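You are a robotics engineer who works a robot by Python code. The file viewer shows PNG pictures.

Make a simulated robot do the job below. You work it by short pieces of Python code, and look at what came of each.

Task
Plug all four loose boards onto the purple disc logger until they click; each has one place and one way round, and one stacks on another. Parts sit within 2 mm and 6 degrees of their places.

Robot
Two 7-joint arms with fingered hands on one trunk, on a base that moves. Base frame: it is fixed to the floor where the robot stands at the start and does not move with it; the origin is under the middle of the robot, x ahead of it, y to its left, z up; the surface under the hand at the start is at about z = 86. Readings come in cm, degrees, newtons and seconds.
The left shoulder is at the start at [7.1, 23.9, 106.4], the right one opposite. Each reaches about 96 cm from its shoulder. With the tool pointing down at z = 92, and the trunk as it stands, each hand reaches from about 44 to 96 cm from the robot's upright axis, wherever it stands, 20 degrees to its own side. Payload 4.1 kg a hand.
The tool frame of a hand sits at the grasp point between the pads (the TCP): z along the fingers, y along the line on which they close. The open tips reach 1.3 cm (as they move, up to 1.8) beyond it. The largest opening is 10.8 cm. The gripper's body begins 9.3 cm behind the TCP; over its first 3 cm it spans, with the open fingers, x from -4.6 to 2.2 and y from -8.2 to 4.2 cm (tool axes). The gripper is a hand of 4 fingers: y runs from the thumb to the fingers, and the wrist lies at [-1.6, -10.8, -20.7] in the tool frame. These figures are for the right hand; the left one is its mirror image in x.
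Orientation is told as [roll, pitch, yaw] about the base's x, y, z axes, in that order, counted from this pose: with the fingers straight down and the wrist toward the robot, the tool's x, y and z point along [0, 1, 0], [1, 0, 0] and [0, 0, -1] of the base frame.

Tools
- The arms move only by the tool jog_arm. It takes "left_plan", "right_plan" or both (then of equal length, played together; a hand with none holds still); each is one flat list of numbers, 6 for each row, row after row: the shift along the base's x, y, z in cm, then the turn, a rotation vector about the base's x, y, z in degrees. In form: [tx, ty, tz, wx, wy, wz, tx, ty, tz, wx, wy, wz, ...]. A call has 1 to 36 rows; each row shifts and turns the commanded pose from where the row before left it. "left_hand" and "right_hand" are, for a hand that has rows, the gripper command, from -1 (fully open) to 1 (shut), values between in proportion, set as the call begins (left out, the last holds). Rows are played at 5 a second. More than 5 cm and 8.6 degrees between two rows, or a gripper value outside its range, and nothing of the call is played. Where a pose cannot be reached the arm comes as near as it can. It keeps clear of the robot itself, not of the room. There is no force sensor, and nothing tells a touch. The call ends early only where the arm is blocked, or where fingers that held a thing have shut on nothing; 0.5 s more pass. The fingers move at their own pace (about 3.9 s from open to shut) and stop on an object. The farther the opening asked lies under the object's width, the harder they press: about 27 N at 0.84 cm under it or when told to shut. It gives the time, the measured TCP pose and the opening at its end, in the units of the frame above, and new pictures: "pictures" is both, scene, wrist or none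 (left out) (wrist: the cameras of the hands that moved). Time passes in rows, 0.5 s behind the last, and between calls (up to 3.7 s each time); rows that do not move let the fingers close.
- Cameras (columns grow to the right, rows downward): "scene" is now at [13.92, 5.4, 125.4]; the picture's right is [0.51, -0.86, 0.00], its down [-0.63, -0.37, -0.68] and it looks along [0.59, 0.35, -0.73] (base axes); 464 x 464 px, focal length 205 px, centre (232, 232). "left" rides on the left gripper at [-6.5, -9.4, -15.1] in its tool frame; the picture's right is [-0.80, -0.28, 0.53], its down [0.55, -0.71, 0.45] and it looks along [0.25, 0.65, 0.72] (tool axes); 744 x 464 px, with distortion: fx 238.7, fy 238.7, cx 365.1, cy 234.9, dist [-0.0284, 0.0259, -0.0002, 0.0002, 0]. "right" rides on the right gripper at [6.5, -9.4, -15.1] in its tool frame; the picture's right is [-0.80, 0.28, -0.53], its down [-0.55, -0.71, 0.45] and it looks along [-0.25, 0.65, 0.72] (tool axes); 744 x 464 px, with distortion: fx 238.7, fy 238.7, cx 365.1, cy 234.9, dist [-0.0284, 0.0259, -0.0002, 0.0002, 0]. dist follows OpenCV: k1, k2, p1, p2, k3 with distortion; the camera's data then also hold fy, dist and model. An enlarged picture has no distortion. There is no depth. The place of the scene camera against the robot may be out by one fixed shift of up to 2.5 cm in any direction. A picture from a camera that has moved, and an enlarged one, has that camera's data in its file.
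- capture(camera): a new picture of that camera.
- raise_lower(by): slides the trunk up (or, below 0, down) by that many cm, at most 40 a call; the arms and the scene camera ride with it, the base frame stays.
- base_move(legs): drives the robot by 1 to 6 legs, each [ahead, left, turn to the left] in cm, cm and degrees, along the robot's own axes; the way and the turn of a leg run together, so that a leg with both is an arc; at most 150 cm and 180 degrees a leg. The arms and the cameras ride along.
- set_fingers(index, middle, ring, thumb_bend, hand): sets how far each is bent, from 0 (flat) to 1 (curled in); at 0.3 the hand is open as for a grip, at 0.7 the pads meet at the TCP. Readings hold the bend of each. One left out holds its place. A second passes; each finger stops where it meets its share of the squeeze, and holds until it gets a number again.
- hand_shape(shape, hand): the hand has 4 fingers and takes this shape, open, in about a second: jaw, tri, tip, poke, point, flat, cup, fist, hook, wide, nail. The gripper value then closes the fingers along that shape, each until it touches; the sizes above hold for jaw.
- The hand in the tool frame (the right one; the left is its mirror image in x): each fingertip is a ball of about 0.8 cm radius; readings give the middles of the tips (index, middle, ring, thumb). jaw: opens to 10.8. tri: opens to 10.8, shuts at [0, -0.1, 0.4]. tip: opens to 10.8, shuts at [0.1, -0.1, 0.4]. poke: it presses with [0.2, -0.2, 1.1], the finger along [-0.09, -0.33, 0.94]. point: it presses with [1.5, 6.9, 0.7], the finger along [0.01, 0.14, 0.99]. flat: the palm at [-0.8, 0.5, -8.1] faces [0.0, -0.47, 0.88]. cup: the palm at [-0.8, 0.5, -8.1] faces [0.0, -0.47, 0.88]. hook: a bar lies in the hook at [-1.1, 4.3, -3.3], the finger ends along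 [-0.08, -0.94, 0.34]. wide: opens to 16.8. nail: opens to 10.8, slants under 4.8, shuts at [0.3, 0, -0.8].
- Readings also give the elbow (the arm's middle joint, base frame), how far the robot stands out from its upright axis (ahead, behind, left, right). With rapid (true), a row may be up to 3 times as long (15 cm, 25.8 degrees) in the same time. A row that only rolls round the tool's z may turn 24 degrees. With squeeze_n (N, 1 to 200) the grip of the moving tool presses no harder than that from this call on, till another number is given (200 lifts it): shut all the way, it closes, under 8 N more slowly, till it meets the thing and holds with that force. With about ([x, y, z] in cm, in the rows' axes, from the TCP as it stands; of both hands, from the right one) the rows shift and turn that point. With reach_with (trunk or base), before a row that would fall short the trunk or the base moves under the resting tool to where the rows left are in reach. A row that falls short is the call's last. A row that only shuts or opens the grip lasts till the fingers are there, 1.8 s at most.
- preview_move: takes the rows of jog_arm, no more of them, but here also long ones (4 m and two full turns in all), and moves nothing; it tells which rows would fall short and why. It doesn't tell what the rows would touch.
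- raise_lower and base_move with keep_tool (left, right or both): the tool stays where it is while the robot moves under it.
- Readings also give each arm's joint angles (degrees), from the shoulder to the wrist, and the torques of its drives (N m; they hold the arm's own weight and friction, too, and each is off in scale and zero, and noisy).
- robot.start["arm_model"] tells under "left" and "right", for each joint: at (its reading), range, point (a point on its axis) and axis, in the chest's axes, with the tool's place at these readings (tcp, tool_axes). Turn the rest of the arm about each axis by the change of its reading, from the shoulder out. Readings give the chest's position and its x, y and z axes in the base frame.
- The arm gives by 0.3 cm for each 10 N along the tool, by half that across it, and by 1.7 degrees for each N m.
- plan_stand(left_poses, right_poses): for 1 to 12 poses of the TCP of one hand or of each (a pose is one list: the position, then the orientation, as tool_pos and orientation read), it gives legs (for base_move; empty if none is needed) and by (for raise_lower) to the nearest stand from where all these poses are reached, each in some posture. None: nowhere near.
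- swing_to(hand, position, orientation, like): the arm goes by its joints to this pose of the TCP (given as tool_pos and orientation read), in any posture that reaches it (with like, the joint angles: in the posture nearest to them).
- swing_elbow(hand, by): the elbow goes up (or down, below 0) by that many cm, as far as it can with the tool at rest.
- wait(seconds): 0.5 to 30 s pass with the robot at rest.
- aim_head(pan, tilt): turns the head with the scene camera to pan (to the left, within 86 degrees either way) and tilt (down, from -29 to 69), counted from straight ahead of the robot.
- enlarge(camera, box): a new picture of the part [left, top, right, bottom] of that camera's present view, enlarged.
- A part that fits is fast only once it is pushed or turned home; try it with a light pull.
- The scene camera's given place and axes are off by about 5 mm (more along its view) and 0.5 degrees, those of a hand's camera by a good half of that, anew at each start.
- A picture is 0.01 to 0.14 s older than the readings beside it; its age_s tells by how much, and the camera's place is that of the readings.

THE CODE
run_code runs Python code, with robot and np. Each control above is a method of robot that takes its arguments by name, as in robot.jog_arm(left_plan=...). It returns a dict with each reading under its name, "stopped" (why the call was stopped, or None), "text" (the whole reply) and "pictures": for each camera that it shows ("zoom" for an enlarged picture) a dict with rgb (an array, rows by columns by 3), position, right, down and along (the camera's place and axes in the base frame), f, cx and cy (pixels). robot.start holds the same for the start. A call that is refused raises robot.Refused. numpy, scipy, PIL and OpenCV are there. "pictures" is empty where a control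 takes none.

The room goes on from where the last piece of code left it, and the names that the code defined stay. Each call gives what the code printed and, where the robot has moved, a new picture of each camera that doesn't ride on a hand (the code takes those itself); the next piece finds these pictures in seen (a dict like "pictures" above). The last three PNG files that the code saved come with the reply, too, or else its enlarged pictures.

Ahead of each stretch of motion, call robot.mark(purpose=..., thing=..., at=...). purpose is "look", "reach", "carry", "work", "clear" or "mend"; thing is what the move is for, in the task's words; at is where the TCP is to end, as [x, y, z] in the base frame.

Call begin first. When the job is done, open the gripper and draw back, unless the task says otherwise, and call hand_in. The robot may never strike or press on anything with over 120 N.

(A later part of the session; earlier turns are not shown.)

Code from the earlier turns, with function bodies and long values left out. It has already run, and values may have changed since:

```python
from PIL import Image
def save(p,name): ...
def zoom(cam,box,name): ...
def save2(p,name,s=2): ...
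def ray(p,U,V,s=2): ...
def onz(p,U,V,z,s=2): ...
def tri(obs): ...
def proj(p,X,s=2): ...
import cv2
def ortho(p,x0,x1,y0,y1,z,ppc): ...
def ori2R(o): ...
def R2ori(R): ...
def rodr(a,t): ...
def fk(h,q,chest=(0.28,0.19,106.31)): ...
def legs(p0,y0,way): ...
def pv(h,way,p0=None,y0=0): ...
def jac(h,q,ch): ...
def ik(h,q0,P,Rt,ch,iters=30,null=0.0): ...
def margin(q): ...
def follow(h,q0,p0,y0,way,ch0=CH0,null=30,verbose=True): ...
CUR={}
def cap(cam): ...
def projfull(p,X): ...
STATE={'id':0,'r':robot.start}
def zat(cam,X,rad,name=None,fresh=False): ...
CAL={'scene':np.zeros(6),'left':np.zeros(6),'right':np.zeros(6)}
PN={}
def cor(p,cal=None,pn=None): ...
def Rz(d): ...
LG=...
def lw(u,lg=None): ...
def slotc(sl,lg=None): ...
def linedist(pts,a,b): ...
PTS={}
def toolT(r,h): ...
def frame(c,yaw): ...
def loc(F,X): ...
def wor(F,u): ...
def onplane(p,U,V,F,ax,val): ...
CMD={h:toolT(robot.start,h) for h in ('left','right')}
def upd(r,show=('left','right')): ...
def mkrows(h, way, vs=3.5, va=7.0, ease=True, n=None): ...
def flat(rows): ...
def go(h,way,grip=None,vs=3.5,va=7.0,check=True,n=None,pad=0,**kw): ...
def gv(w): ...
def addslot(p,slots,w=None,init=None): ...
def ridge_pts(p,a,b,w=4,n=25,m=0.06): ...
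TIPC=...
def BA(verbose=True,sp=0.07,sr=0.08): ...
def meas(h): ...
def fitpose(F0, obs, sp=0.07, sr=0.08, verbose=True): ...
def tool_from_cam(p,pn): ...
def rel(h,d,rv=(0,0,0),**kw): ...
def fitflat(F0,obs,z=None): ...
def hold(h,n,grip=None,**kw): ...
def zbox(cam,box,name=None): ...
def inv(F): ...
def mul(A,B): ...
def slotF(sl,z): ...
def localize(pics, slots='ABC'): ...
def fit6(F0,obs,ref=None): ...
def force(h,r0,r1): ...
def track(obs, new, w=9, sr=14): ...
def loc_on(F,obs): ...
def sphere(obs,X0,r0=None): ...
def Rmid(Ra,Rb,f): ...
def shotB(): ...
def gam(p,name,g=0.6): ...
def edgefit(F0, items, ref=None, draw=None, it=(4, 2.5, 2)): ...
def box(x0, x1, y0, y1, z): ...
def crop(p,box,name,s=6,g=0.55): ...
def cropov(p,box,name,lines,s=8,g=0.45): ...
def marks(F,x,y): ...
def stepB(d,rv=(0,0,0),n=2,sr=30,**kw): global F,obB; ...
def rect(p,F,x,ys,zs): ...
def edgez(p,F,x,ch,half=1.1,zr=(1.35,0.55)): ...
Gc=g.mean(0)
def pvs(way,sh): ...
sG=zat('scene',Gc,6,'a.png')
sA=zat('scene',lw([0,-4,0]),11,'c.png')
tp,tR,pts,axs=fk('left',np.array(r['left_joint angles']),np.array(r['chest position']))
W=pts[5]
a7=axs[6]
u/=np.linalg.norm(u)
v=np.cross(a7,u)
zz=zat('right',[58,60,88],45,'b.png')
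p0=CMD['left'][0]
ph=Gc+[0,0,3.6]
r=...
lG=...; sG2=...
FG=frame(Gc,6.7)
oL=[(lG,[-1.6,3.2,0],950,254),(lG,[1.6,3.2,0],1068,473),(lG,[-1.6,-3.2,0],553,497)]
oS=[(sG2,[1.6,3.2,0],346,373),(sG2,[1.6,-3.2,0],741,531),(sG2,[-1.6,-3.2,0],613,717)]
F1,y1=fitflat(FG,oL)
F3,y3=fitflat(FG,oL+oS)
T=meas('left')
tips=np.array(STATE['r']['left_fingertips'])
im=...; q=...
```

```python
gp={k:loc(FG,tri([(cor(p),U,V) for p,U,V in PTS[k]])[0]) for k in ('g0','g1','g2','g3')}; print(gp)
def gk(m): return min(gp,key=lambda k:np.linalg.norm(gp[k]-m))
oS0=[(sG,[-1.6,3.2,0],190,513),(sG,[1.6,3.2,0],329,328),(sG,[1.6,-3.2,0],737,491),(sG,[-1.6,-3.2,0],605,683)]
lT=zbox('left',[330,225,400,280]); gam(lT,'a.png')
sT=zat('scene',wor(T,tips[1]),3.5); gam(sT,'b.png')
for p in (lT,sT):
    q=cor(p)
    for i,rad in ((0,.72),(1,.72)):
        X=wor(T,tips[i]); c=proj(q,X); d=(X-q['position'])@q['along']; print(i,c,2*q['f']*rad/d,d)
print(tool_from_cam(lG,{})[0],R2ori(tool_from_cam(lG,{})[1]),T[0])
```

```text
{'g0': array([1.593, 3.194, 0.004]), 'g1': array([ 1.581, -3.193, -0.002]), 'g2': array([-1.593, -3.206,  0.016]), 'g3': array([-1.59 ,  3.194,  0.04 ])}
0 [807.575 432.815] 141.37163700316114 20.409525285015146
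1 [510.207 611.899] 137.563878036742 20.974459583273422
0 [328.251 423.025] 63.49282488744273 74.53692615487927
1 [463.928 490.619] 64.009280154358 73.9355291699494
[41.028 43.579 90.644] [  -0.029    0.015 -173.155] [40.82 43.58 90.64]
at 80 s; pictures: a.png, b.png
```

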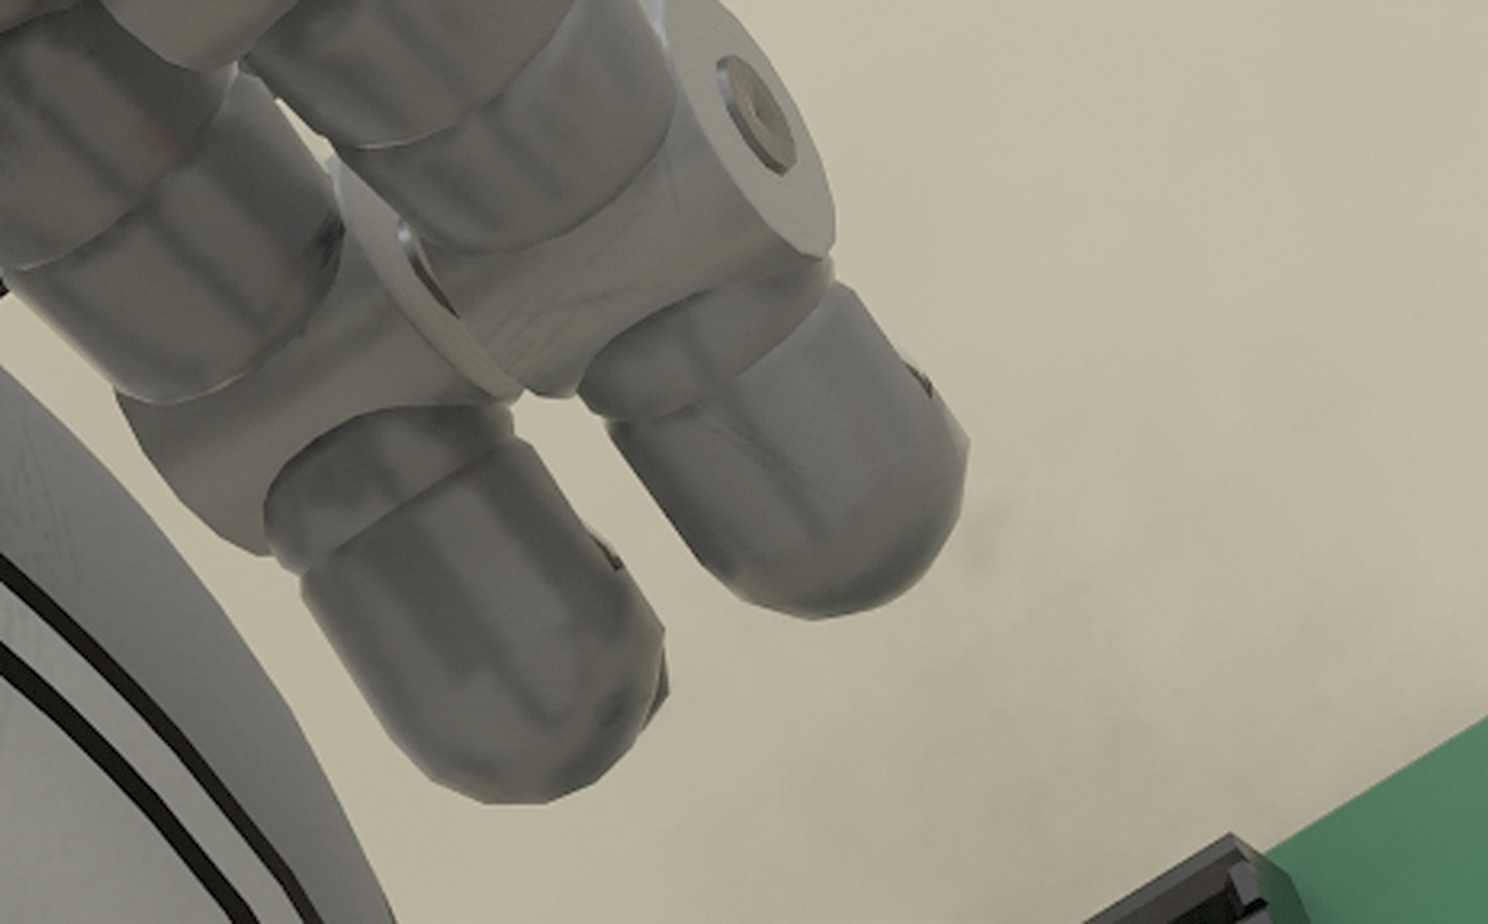

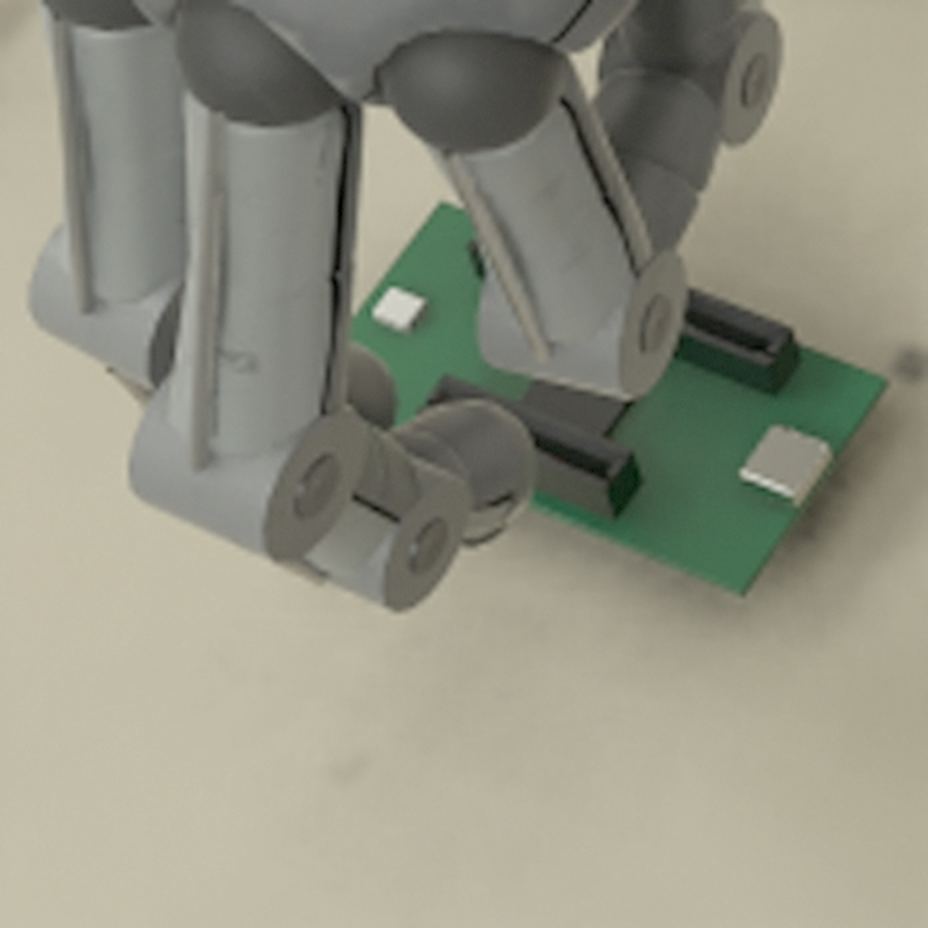

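```python
import copy
CAL0=copy.deepcopy(CAL); LG0=copy.deepcopy(LG); PN0=copy.deepcopy(PN)
for p,m,U,V in oL+oS+oS0: PTS[gk(np.array(m))].append((p,U,V))
TIPC+= [(lT,'left',0,819,472),(lT,'left',1,517,661),(lG,'left',3,722,664),(sT,'left',1,472,463)]
localize([sA],'A')
```

```text
loc ('scene', 44) [-0.005 -0.024 -0.023  0.038 -0.006  0.003] n [7, 25, 22, 25] rms px 0.039418780065180355
at 80 s; pictures: none, as the robot has not moved
```

```python
addslot(sA,'A')
PP=BA()
print(LG0['pose'],LG['pose'])
FG,yG=fitflat(FG,oL+oS+oS0)
Tc=tool_from_cam(lG,PN); print(Tc[0],R2ori(Tc[1]),CMD['left'][0])
print('board in tool',mul(inv(Tc),FG)[0])
s0=sphere([(lT,[(700,563),(745,602),(815,620),(880,605),(925,570),(958,520)])],wor(Tc,tips[0]),0.75)
s1=sphere([(lT,[(392,738),(432,781),(485,803),(548,803),(598,782),(635,745)]),(sT,[(470,398),(505,405),(528,428),(537,462),(435,408)])],wor(Tc,tips[1]))
print(s0,s1,loc(FG,s0[0][:3]),loc(FG,s1[0][:3]),loc(FG,wor(Tc,tips)))
for U,V,ax,val in [(808,323,2,.7),(640,428,2,.7),(848,378,2,0),(680,479,2,0),(936,443,2,.7),(977,501,2,0)]: print(onplane(lG,U,V,FG,ax,val))
```

```text
[7, 25, 22, 25]
nfev 9 rms [0.07, 0.41, 0.52, 1.31]
{'scene': array([ 0.386,  0.191, -1.021,  0.382,  0.081,  0.432]), 'left': array([-0.061, -0.132,  0.173,  0.279, -0.002,  0.234]), 'right': array([ 0.299, -0.218, -0.41 , -0.175, -0.009, -0.144])}
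sd [0.083 0.071 0.072 0.063 0.078 0.068 0.061 0.071 0.08  0.096 0.092 0.095
 0.064 0.064 0.059 0.096 0.094 0.091 0.04  0.035 0.05  0.078]
{'pose': array([47.382, 13.327, 88.236,  6.57 ]), 'A': array([0.   , 0.   , 1.577, 3.185]), 'B': array([ 2.61 , -8.418,  1.382,  1.777]), 'C': array([-2.6  , -8.416,  1.979,  1.476])} table 86.12083365737666 0.05122984040866743
('right', 0) [ 0.02   0.024 -0.088 -0.045  0.039  0.009]
('right', 2) [ 0.033 -0.022  0.01  -0.024 -0.033  0.014]
('right', 5) [-0.019 -0.028  0.053  0.052 -0.007 -0.038]
('scene', 0) [ 0.012  0.012 -0.006  0.008 -0.005  0.01 ]
('scene', 2) [-0.008 -0.008  0.004 -0.02   0.007  0.006]
('scene', 5) [ 0.009  0.008  0.003 -0.011  0.009  0.004]
('scene', 44) [-0.004 -0.011 -0.001  0.015 -0.002 -0.005]
('scene', 46) [-0.007 -0.001 -0.001  0.017 -0.007 -0.004]
{('left', 0): array([-0.016,  0.002, -0.08 ]), ('left', 46): array([0.154, 0.066, 0.034]), ('right', 0): array([ 0.015,  0.007, -0.007]), ('right', 2): array([ 0.007,  0.003, -0.004])}
tipres [[0.02, 0.02], [-0.05, 0.02], [0.16, 0.03], [-0.02, -0.15], [-0.07, 0.08], [0.08, -0.13], [0.06, 0.02], [-0.17, 0.13], [-0.08, 0.02], [0.07, -0.04], [0.04, 0.05], [-0.03, -0.11], [-0.03, -0.0], [-0.02, -0.05], [0.02, 0.07], [-0.04, 0.14]]
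[47.417 13.367 88.217  6.505] [47.382 13.327 88.236  6.57 ]
[40.985 43.702  6.693 86.99 ] [ 0.2  0.1 -1.4 -0.8  1.7 -0.3  1.2 -0.5 -0.1 -1.8 -0.1  0.4  0.3  0.7
  0.9  0.4 -0.4 -1.  -0.6  1. ]
[40.971 43.585 90.666] [  -0.04    -0.013 -173.159] [41.04  43.781 90.577]
board in tool [-0.112 -0.029  3.676]
(array([38.086, 44.246, 90.418,  0.75 ]), array([-0.  ,  0.  ,  0.  , -0.  , -0.01,  0.  ])) (array([38.171, 42.298, 90.307,  0.761]), array([ 0.01,  0.01,  0.  ,  0.  ,  0.01, -0.  , -0.  ,  0.01, -0.01,
       -0.02, -0.  ])) [-2.815  0.878  3.428] [-2.958 -1.067  3.317] [[-2.93   0.748  3.298]
 [-3.055 -1.162  3.286]
 [ 0.871 -2.836  9.544]
 [ 3.003 -0.266  3.375]]
[-1.423  1.304  0.7  ]
[-1.405 -1.359  0.7  ]
[-0.85   1.292  0.   ]
[-0.853 -1.36   0.   ]
[0.82  2.127 0.7  ]
[1.374 2.103 0.   ]
at 80 s; pictures: none, as the robot has not moved
```

```python
Ac=lw([0,0,0])
d=FG[1]@np.array([-0.04,0.12,0])+[0,0,-2.78]
r=go('left',[(CMD['left'][0]+d,-173.4)],n=5)
lG1=zbox('left',[330,245,440,340],'a.png'); sG3=zat('scene',Gc+[0,0,.5],5,'b.png')
print(proj(cor(lG1),wor(FG,[[-1.6,3.2,0],[1.6,3.2,0],[-1.6,-3.2,0]])))
```

```text
t 81.0 stopped None chest [0.49, 0.08, 134.45] base [0.06, 0.17, -0.2]
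left [40.79, 43.75, 87.78] [-0.1, 0.2, -173.1] w 4.44 cmd [40.986 43.895 87.797] [   0.     0.  -173.4]
  tips [[-0.87, 2.9, 0.38], [1.04, 3.03, 0.39], [2.72, -0.89, -5.87], [0.16, -3.03, 0.3]] bend [0.55, 0.54, 0.95, 0.53]
  q [29.3, 67.4, -52.0, 105.1, 92.8, -99.5, -133.4] tau [14.09, 15.44, 8.03, 2.02, -0.29, -0.58, 0.02] elbow [23.02, 57.25, 121.86]
   left joints allow a turn about the tool's z of : [70.0, -120.0]
[[ 890.805   73.443]
 [1054.407  397.243]
 [ 299.934  451.1  ]]
at 81 s; pictures: scene, a.png, b.png
```

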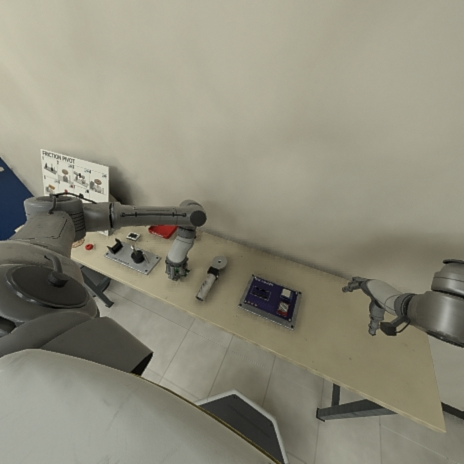

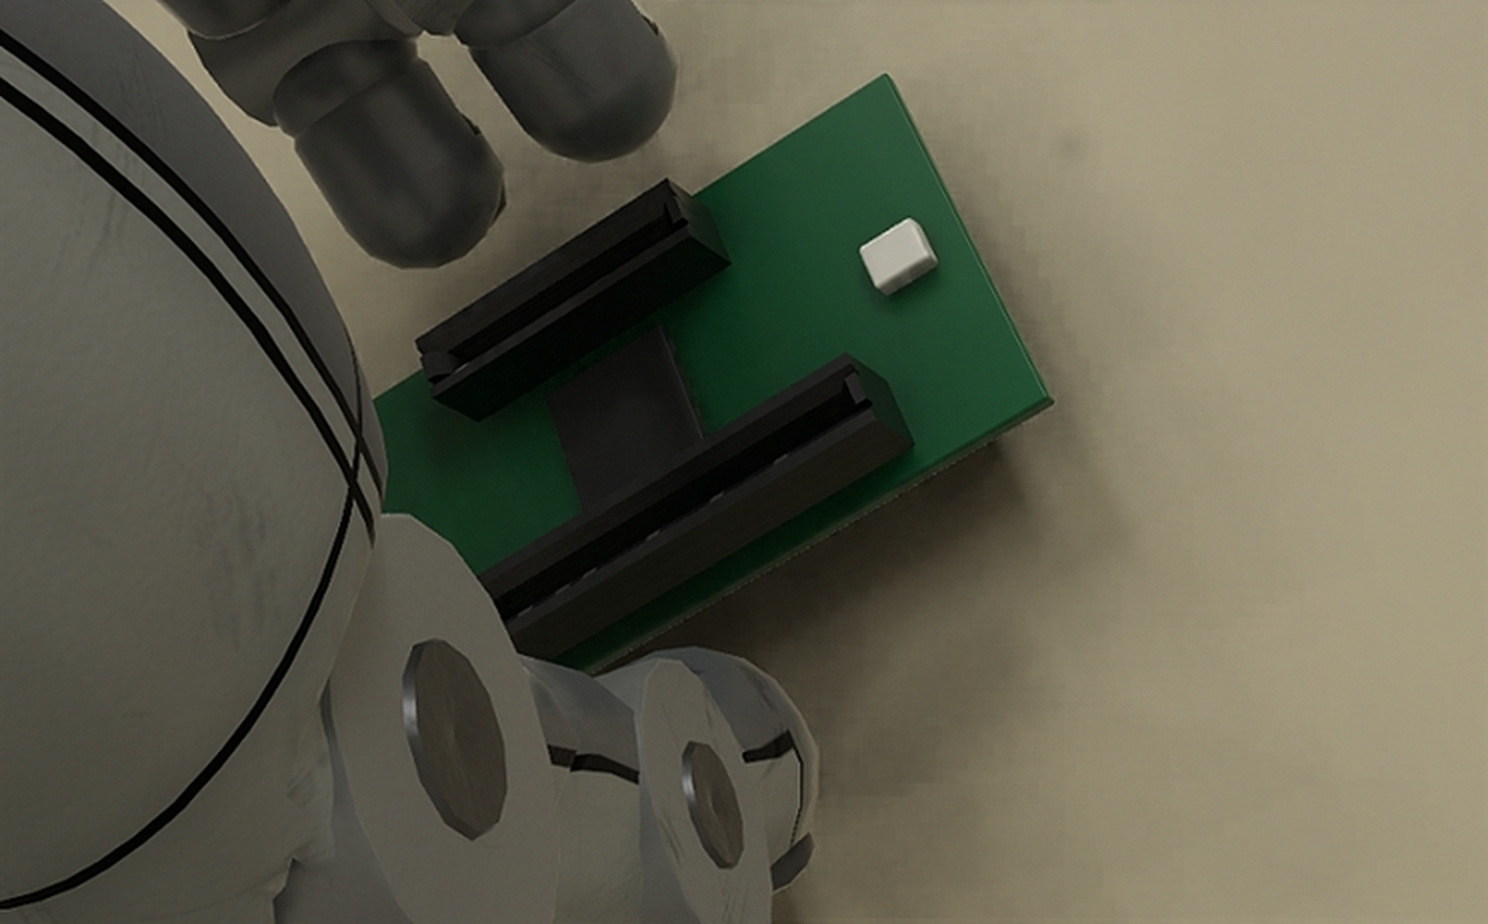

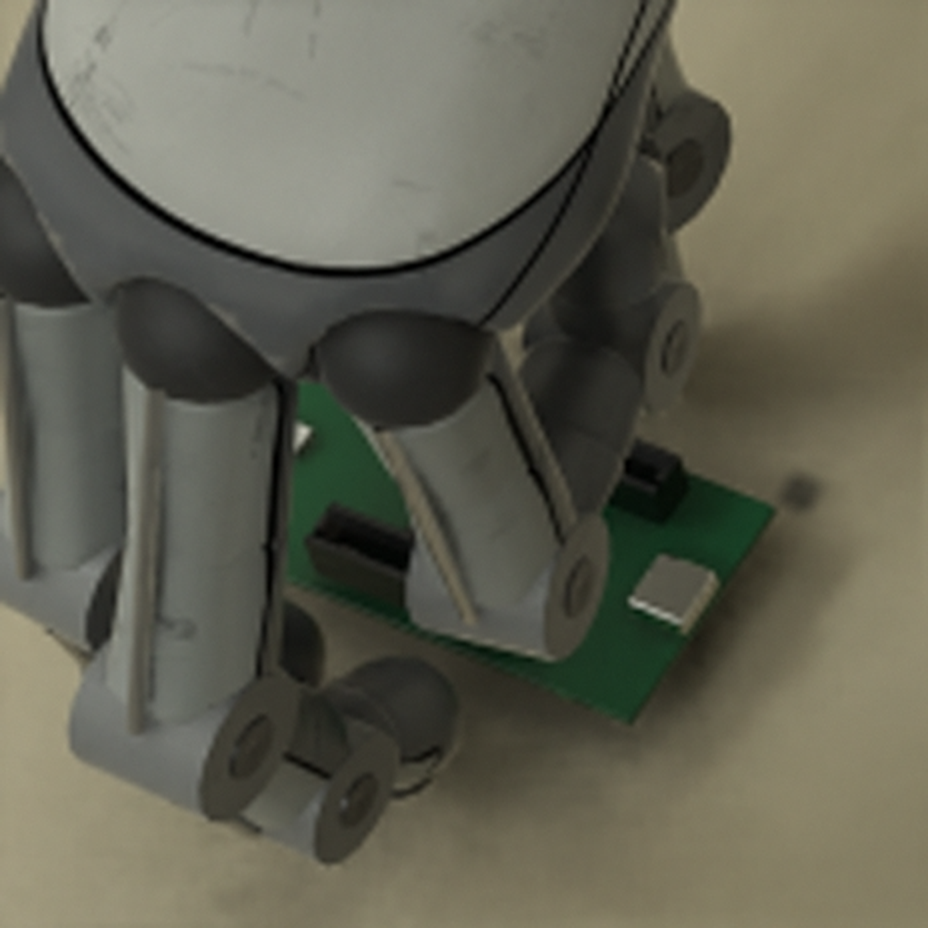

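```python
oL1=[(lG1,[-1.6,3.2,0],885,72),(lG1,[1.6,3.2,0],1050,395),(lG1,[-1.39,1.33,.7],667,178),(lG1,[-1.39,-1.33,.7],415,341),(lG1,[-.83,-1.33,0],479,421),(lG1,[-.83,1.33,0],731,263),(lG1,[.83,2.13,.7],847,352),(lG1,[1.38,2.13,0],914,443)]
loc_on(FG,oL1); loc_on(FG,[(sG3,[1.6,-3.2,0],778,511),(sG3,[-1.6,-3.2,0],633,721)])
Tc=tool_from_cam(lG1,PN); print(mul(inv(Tc),FG)[0])
s1=sphere([(lG1,[(345,232),(368,255),(400,268),(437,267),(468,254)]),(sG3,[(390,656),(425,663),(450,685),(461,720),(352,666)])],wor(Tc,tips[1]))
s0=sphere([(lG1,[(525,130),(552,152),(596,162),(635,152),(662,128),(676,95)]),(sG3,[(290,601),(314,619),(326,655)])],wor(Tc,tips[0]))
s3=sphere([(lG1,[(660,651),(700,646),(745,658),(785,690),(812,735)])],wor(Tc,tips[3]),0.82)
for s in (s0,s1,s3): print(loc(FG,s[0][:3]),s[0][3],s[1])
print(loc(FG,wor(Tc,tips)))
```

```text
('left', 47) [0.063 0.032 0.075 0.033 0.012 0.02 ] [-0.9 -0.5 -2.2  1.3  1.   0.1  0.2  0.2 -0.7 -0.3  0.4 -1.4  0.9  1.4
  1.4 -0.8]
('scene', 47) [ 0.001 -0.017 -0.037  0.03  -0.006 -0.01 ] [ 0.3 -2.1 -0.3  2. ]
[-0.021 -0.039  0.807]
[-2.87   0.978  0.503] 0.7523139260331801 [ 0.01  0.01  0.    0.01  0.   -0.01  0.   -0.   -0.02]
[-3.059 -0.899  0.494] 0.8625522686998617 [-0.    0.02  0.02  0.01 -0.   -0.    0.   -0.01 -0.03  0.  ]
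[3.494 0.3   1.784] 0.75 [-0.  0.  0. -0.  0.]
[[-2.94   0.842  0.429]
 [-3.066 -1.068  0.419]
 [ 0.863 -2.739  6.676]
 [ 2.992 -0.174  0.504]]
at 81 s; pictures: none, as the robot has not moved
```

```python
r=rel('left',[0,0,0.07],grip=gv(2.1),squeeze_n=5,n=1,pad=6)
lG2=zbox('left',[330,245,440,340],'a.png'); sG4=zat('scene',Gc+[0,0,.5],5,'b.png')
```

```text
t 83.7 stopped None chest [0.48, 0.07, 134.45] base [0.06, 0.17, -0.2]
left [40.88, 43.7, 88.0] [-0.1, 0.2, -173.1] w 2.56 cmd [40.986 43.895 87.867] [   0.     0.  -173.4]
  tips [[-0.94, 2.15, 0.41], [0.94, 1.94, 0.32], [2.74, -0.58, -6.88], [0.09, -2.05, 0.36]] bend [0.6, 0.61, 1.0, 0.61]
  q [29.3, 67.5, -51.9, 105.4, 92.9, -99.5, -133.2] tau [14.37, 15.54, 7.96, 1.91, -0.23, -0.6, -0.01] elbow [22.51, 57.05, 121.89]
   left joints allow a turn about the tool's z of : [70.0, -120.0]
at 84 s; pictures: scene, a.png, b.png
```

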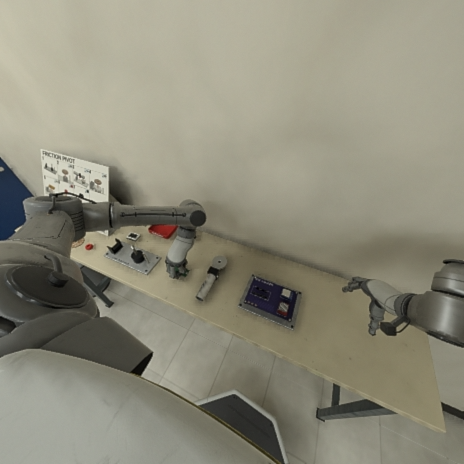

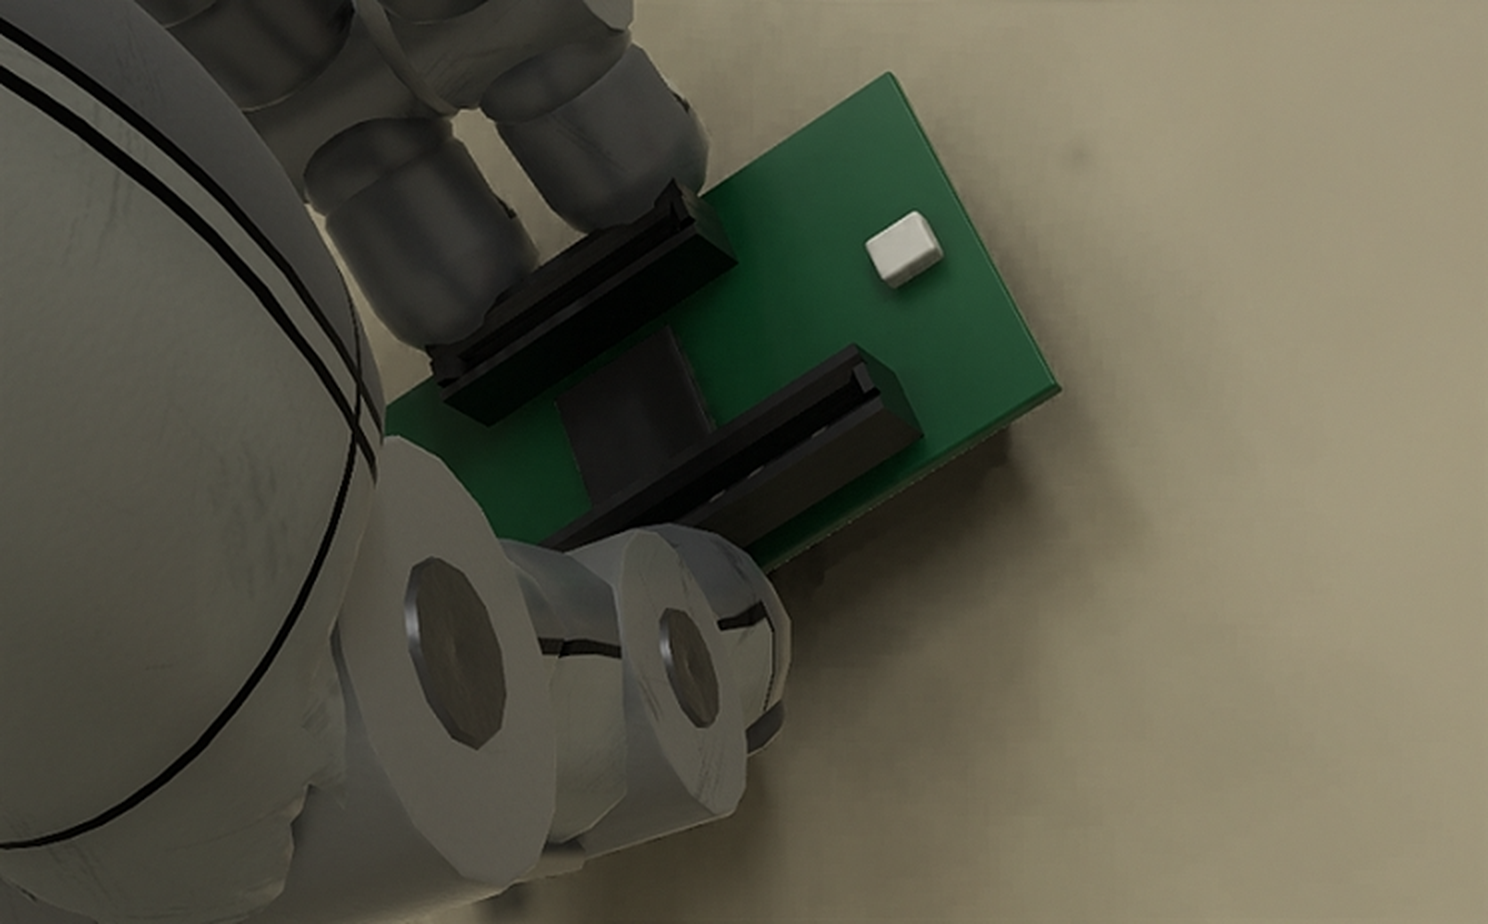

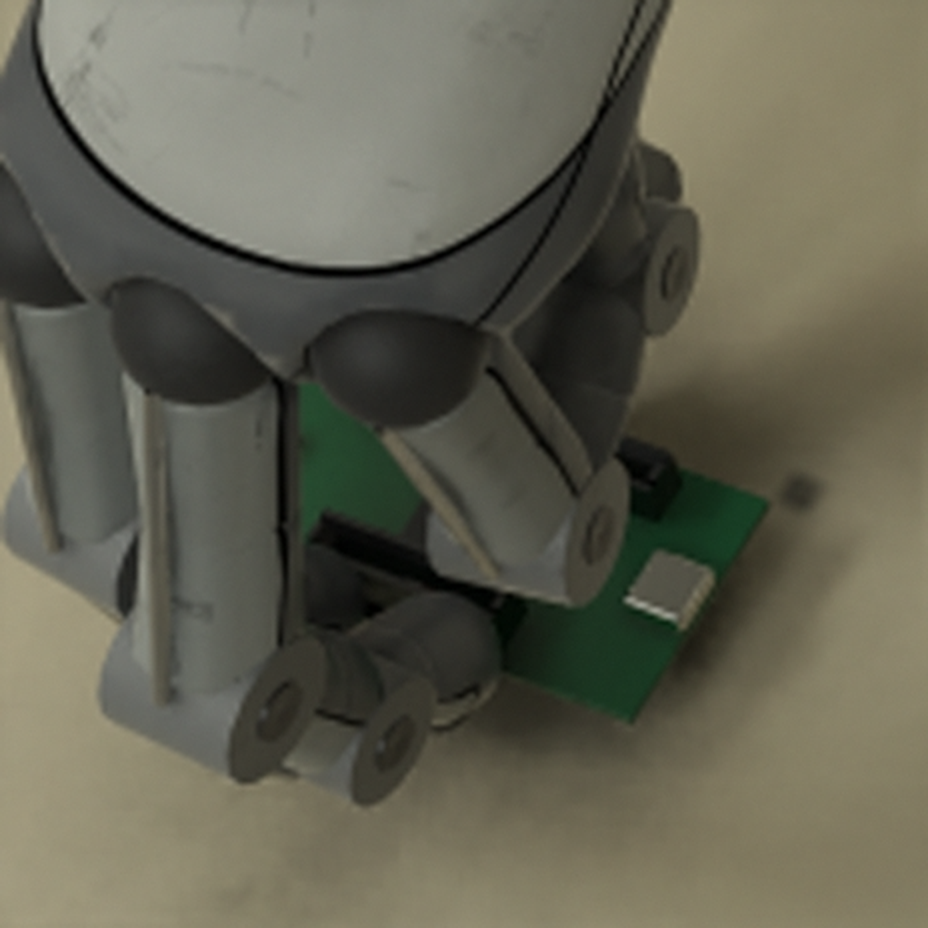

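```python
robot.mark(purpose='carry',thing='green board',at=[float(v) for v in Ac+[0,0,1.95]])
r=rel('left',[0,0,1.0],n=2)
lG3=zbox('left',[330,245,440,340]); gam(lG3,'a.png'); sG5=zat('scene',Gc+[0,0,1.5],5,'b.png')
```

```text
t 84.6 stopped None chest [0.48, 0.07, 134.45] base [0.06, 0.17, -0.2]
left [40.69, 43.71, 88.87] [-0.2, 0.3, -173.1] w 2.63 cmd [40.986 43.895 88.867] [   0.     0.  -173.4]
  tips [[-0.94, 2.15, 0.41], [0.94, 1.94, 0.32], [2.74, -0.58, -6.88], [0.09, -2.05, 0.36]] bend [0.61, 0.61, 1.0, 0.61]
  q [29.5, 68.5, -51.3, 106.6, 93.8, -100.0, -132.6] tau [14.94, 15.25, 8.13, 1.53, -0.14, -0.72, -0.02] elbow [22.29, 57.21, 122.52]
   left joints allow a turn about the tool's z of : [70.0, -120.0]
at 85 s; pictures: scene, a.png, b.png
```

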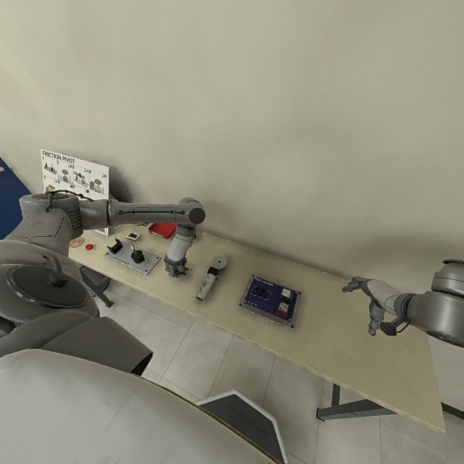

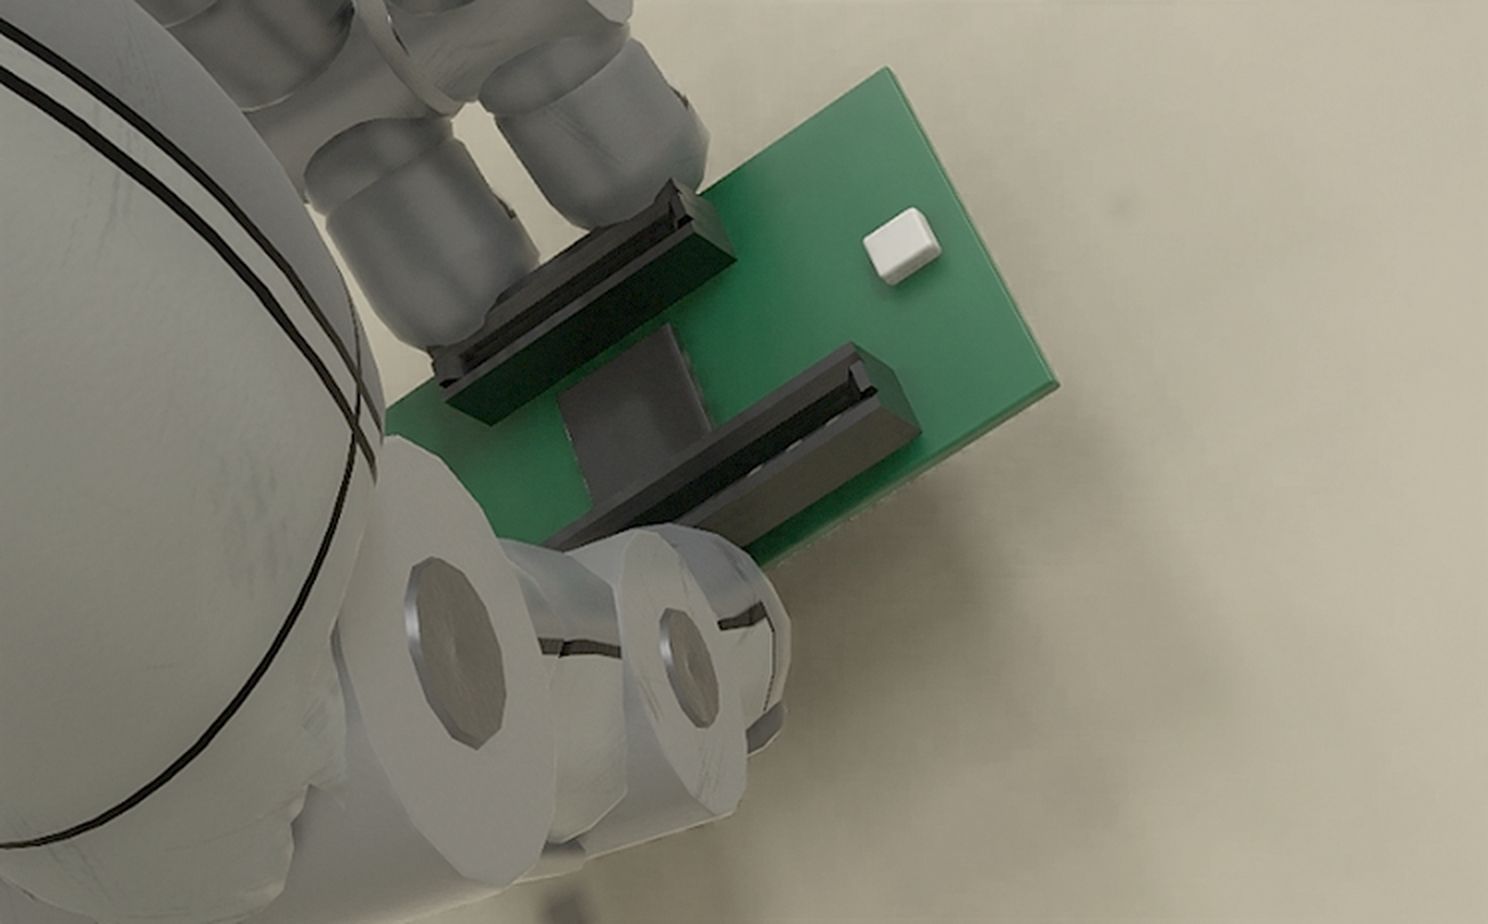

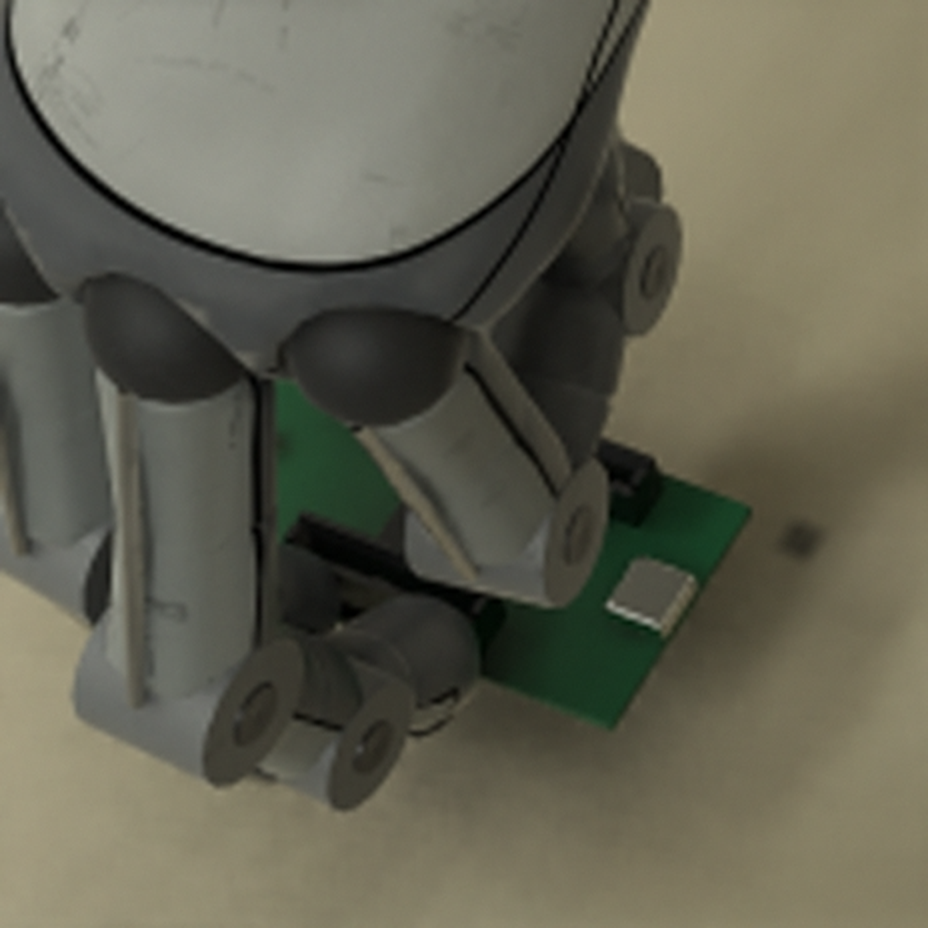

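```python
oH=[(lG3,[1.6,-3.2,0],885,67),(lG3,[-1.6,-3.2,0],1054,378),(lG3,[1.39,-1.33,.7],672,179),(lG3,[1.39,1.33,.7],428,348),(lG3,[.83,1.33,0],491,424),(lG3,[.83,-1.33,0],736,259),(lG3,[-.83,-2.13,.7],852,343),(lG3,[-1.38,-2.13,0],921,431),(sG5,[-1.6,3.2,0],753,511),(sG5,[1.6,3.2,0],616,726)]
PN[('left',STATE['id'])]=PN[('left',47)].copy(); PN[('scene',STATE['id'])]=PN[('scene',47)].copy()
F0=frame(FG[0]+[0,0,1],yG+180)
FH=fit6(F0,oH,F0)
Tc=tool_from_cam(lG3,PN); BT=mul(inv(Tc),FH); print(BT)
Tt=mul(slotF('A',3.0),inv(BT)); print(Tt[0],R2ori(Tt[1]))
p0=CMD['left'][0]; p1=Tt[0]
def mid(f,z): return np.r_[(p0+(p1-p0)*f)[:2],z]
way=[(mid(0.0,93),-168),(mid(.1,97),-150),(mid(.3,98),-115),(mid(.6,98),-60),(mid(.88,96.5),-15),(p1+[0,0,1.5],Tt[1]),(p1,Tt[1])]
rows,_=mkrows('left',way,2.5,6.5); print(len(rows)); print(robot.preview_move(left_plan=flat(rows))['text'][:300])
```

```text
px [-0.2 -1.8 -1.3  2.2  0.3 -2.6 -1.4 -1.6  0.5  0.6  2.  -0.6  0.5 -0.2
  1.8 -0.6  5.6 -2.3  1.3  2.2]
in ref [ 0.048 -0.095 -0.041] [-1.285  1.157  1.227]
(array([-0.074, -0.018,  0.914]), array([[ 0.02 ,  1.   ,  0.023],
       [ 1.   , -0.02 ,  0.018],
       [ 0.018,  0.022, -1.   ]]))
[47.379 13.379 92.152] [ 1.305 -1.032  5.421]
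31
every row is in reach
left fingertips at the last pose, as now bent (base frame): [[49.4, 12.5, 91.8], [49.1, 14.3, 91.9], [46.3, 15.7, 99.2], [45.2, 13.1, 91.9]]
at 85 s; pictures: scene
```

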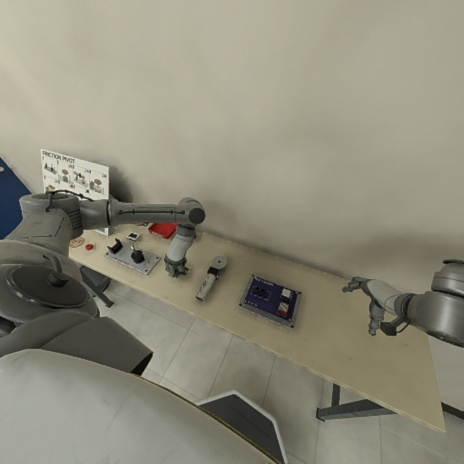

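```python
r=go('left',way,vs=2.5,va=6.5)
lA=zbox('left',[330,245,440,340]); gam(lA,'a.png')
rA=zat('right',lw([0,0,1.5]),4.5); gam(rA,'b.png'); rBC=zat('right',lw([0,-8.4,.5]),5.5)
sA1=zat('scene',lw([0,0,1.5]),6,'c.png')
```

```text
t 91.3 stopped None chest [0.42, 0.02, 134.38] base [0.06, 0.17, -0.2]
left [47.1, 13.16, 92.22] [1.1, -0.7, 5.2] w 2.61 cmd [47.379 13.379 92.152] [ 1.305 -1.032  5.421]
  tips [[-0.94, 2.15, 0.41], [1.01, 2.02, 0.36], [2.74, -0.58, -6.88], [0.02, -2.13, 0.33]] bend [0.6, 0.61, 1.0, 0.61]
  q [12.4, 27.7, -52.5, 128.0, -8.4, -96.3, 63.5] tau [10.05, 3.31, 4.18, 6.82, -1.45, 0.35, -0.01] elbow [17.7, 39.07, 100.31]
   left joints allow a turn about the tool's z of : [330.0, -50.0]
at 91 s; pictures: scene, a.png, b.png, c.png
```

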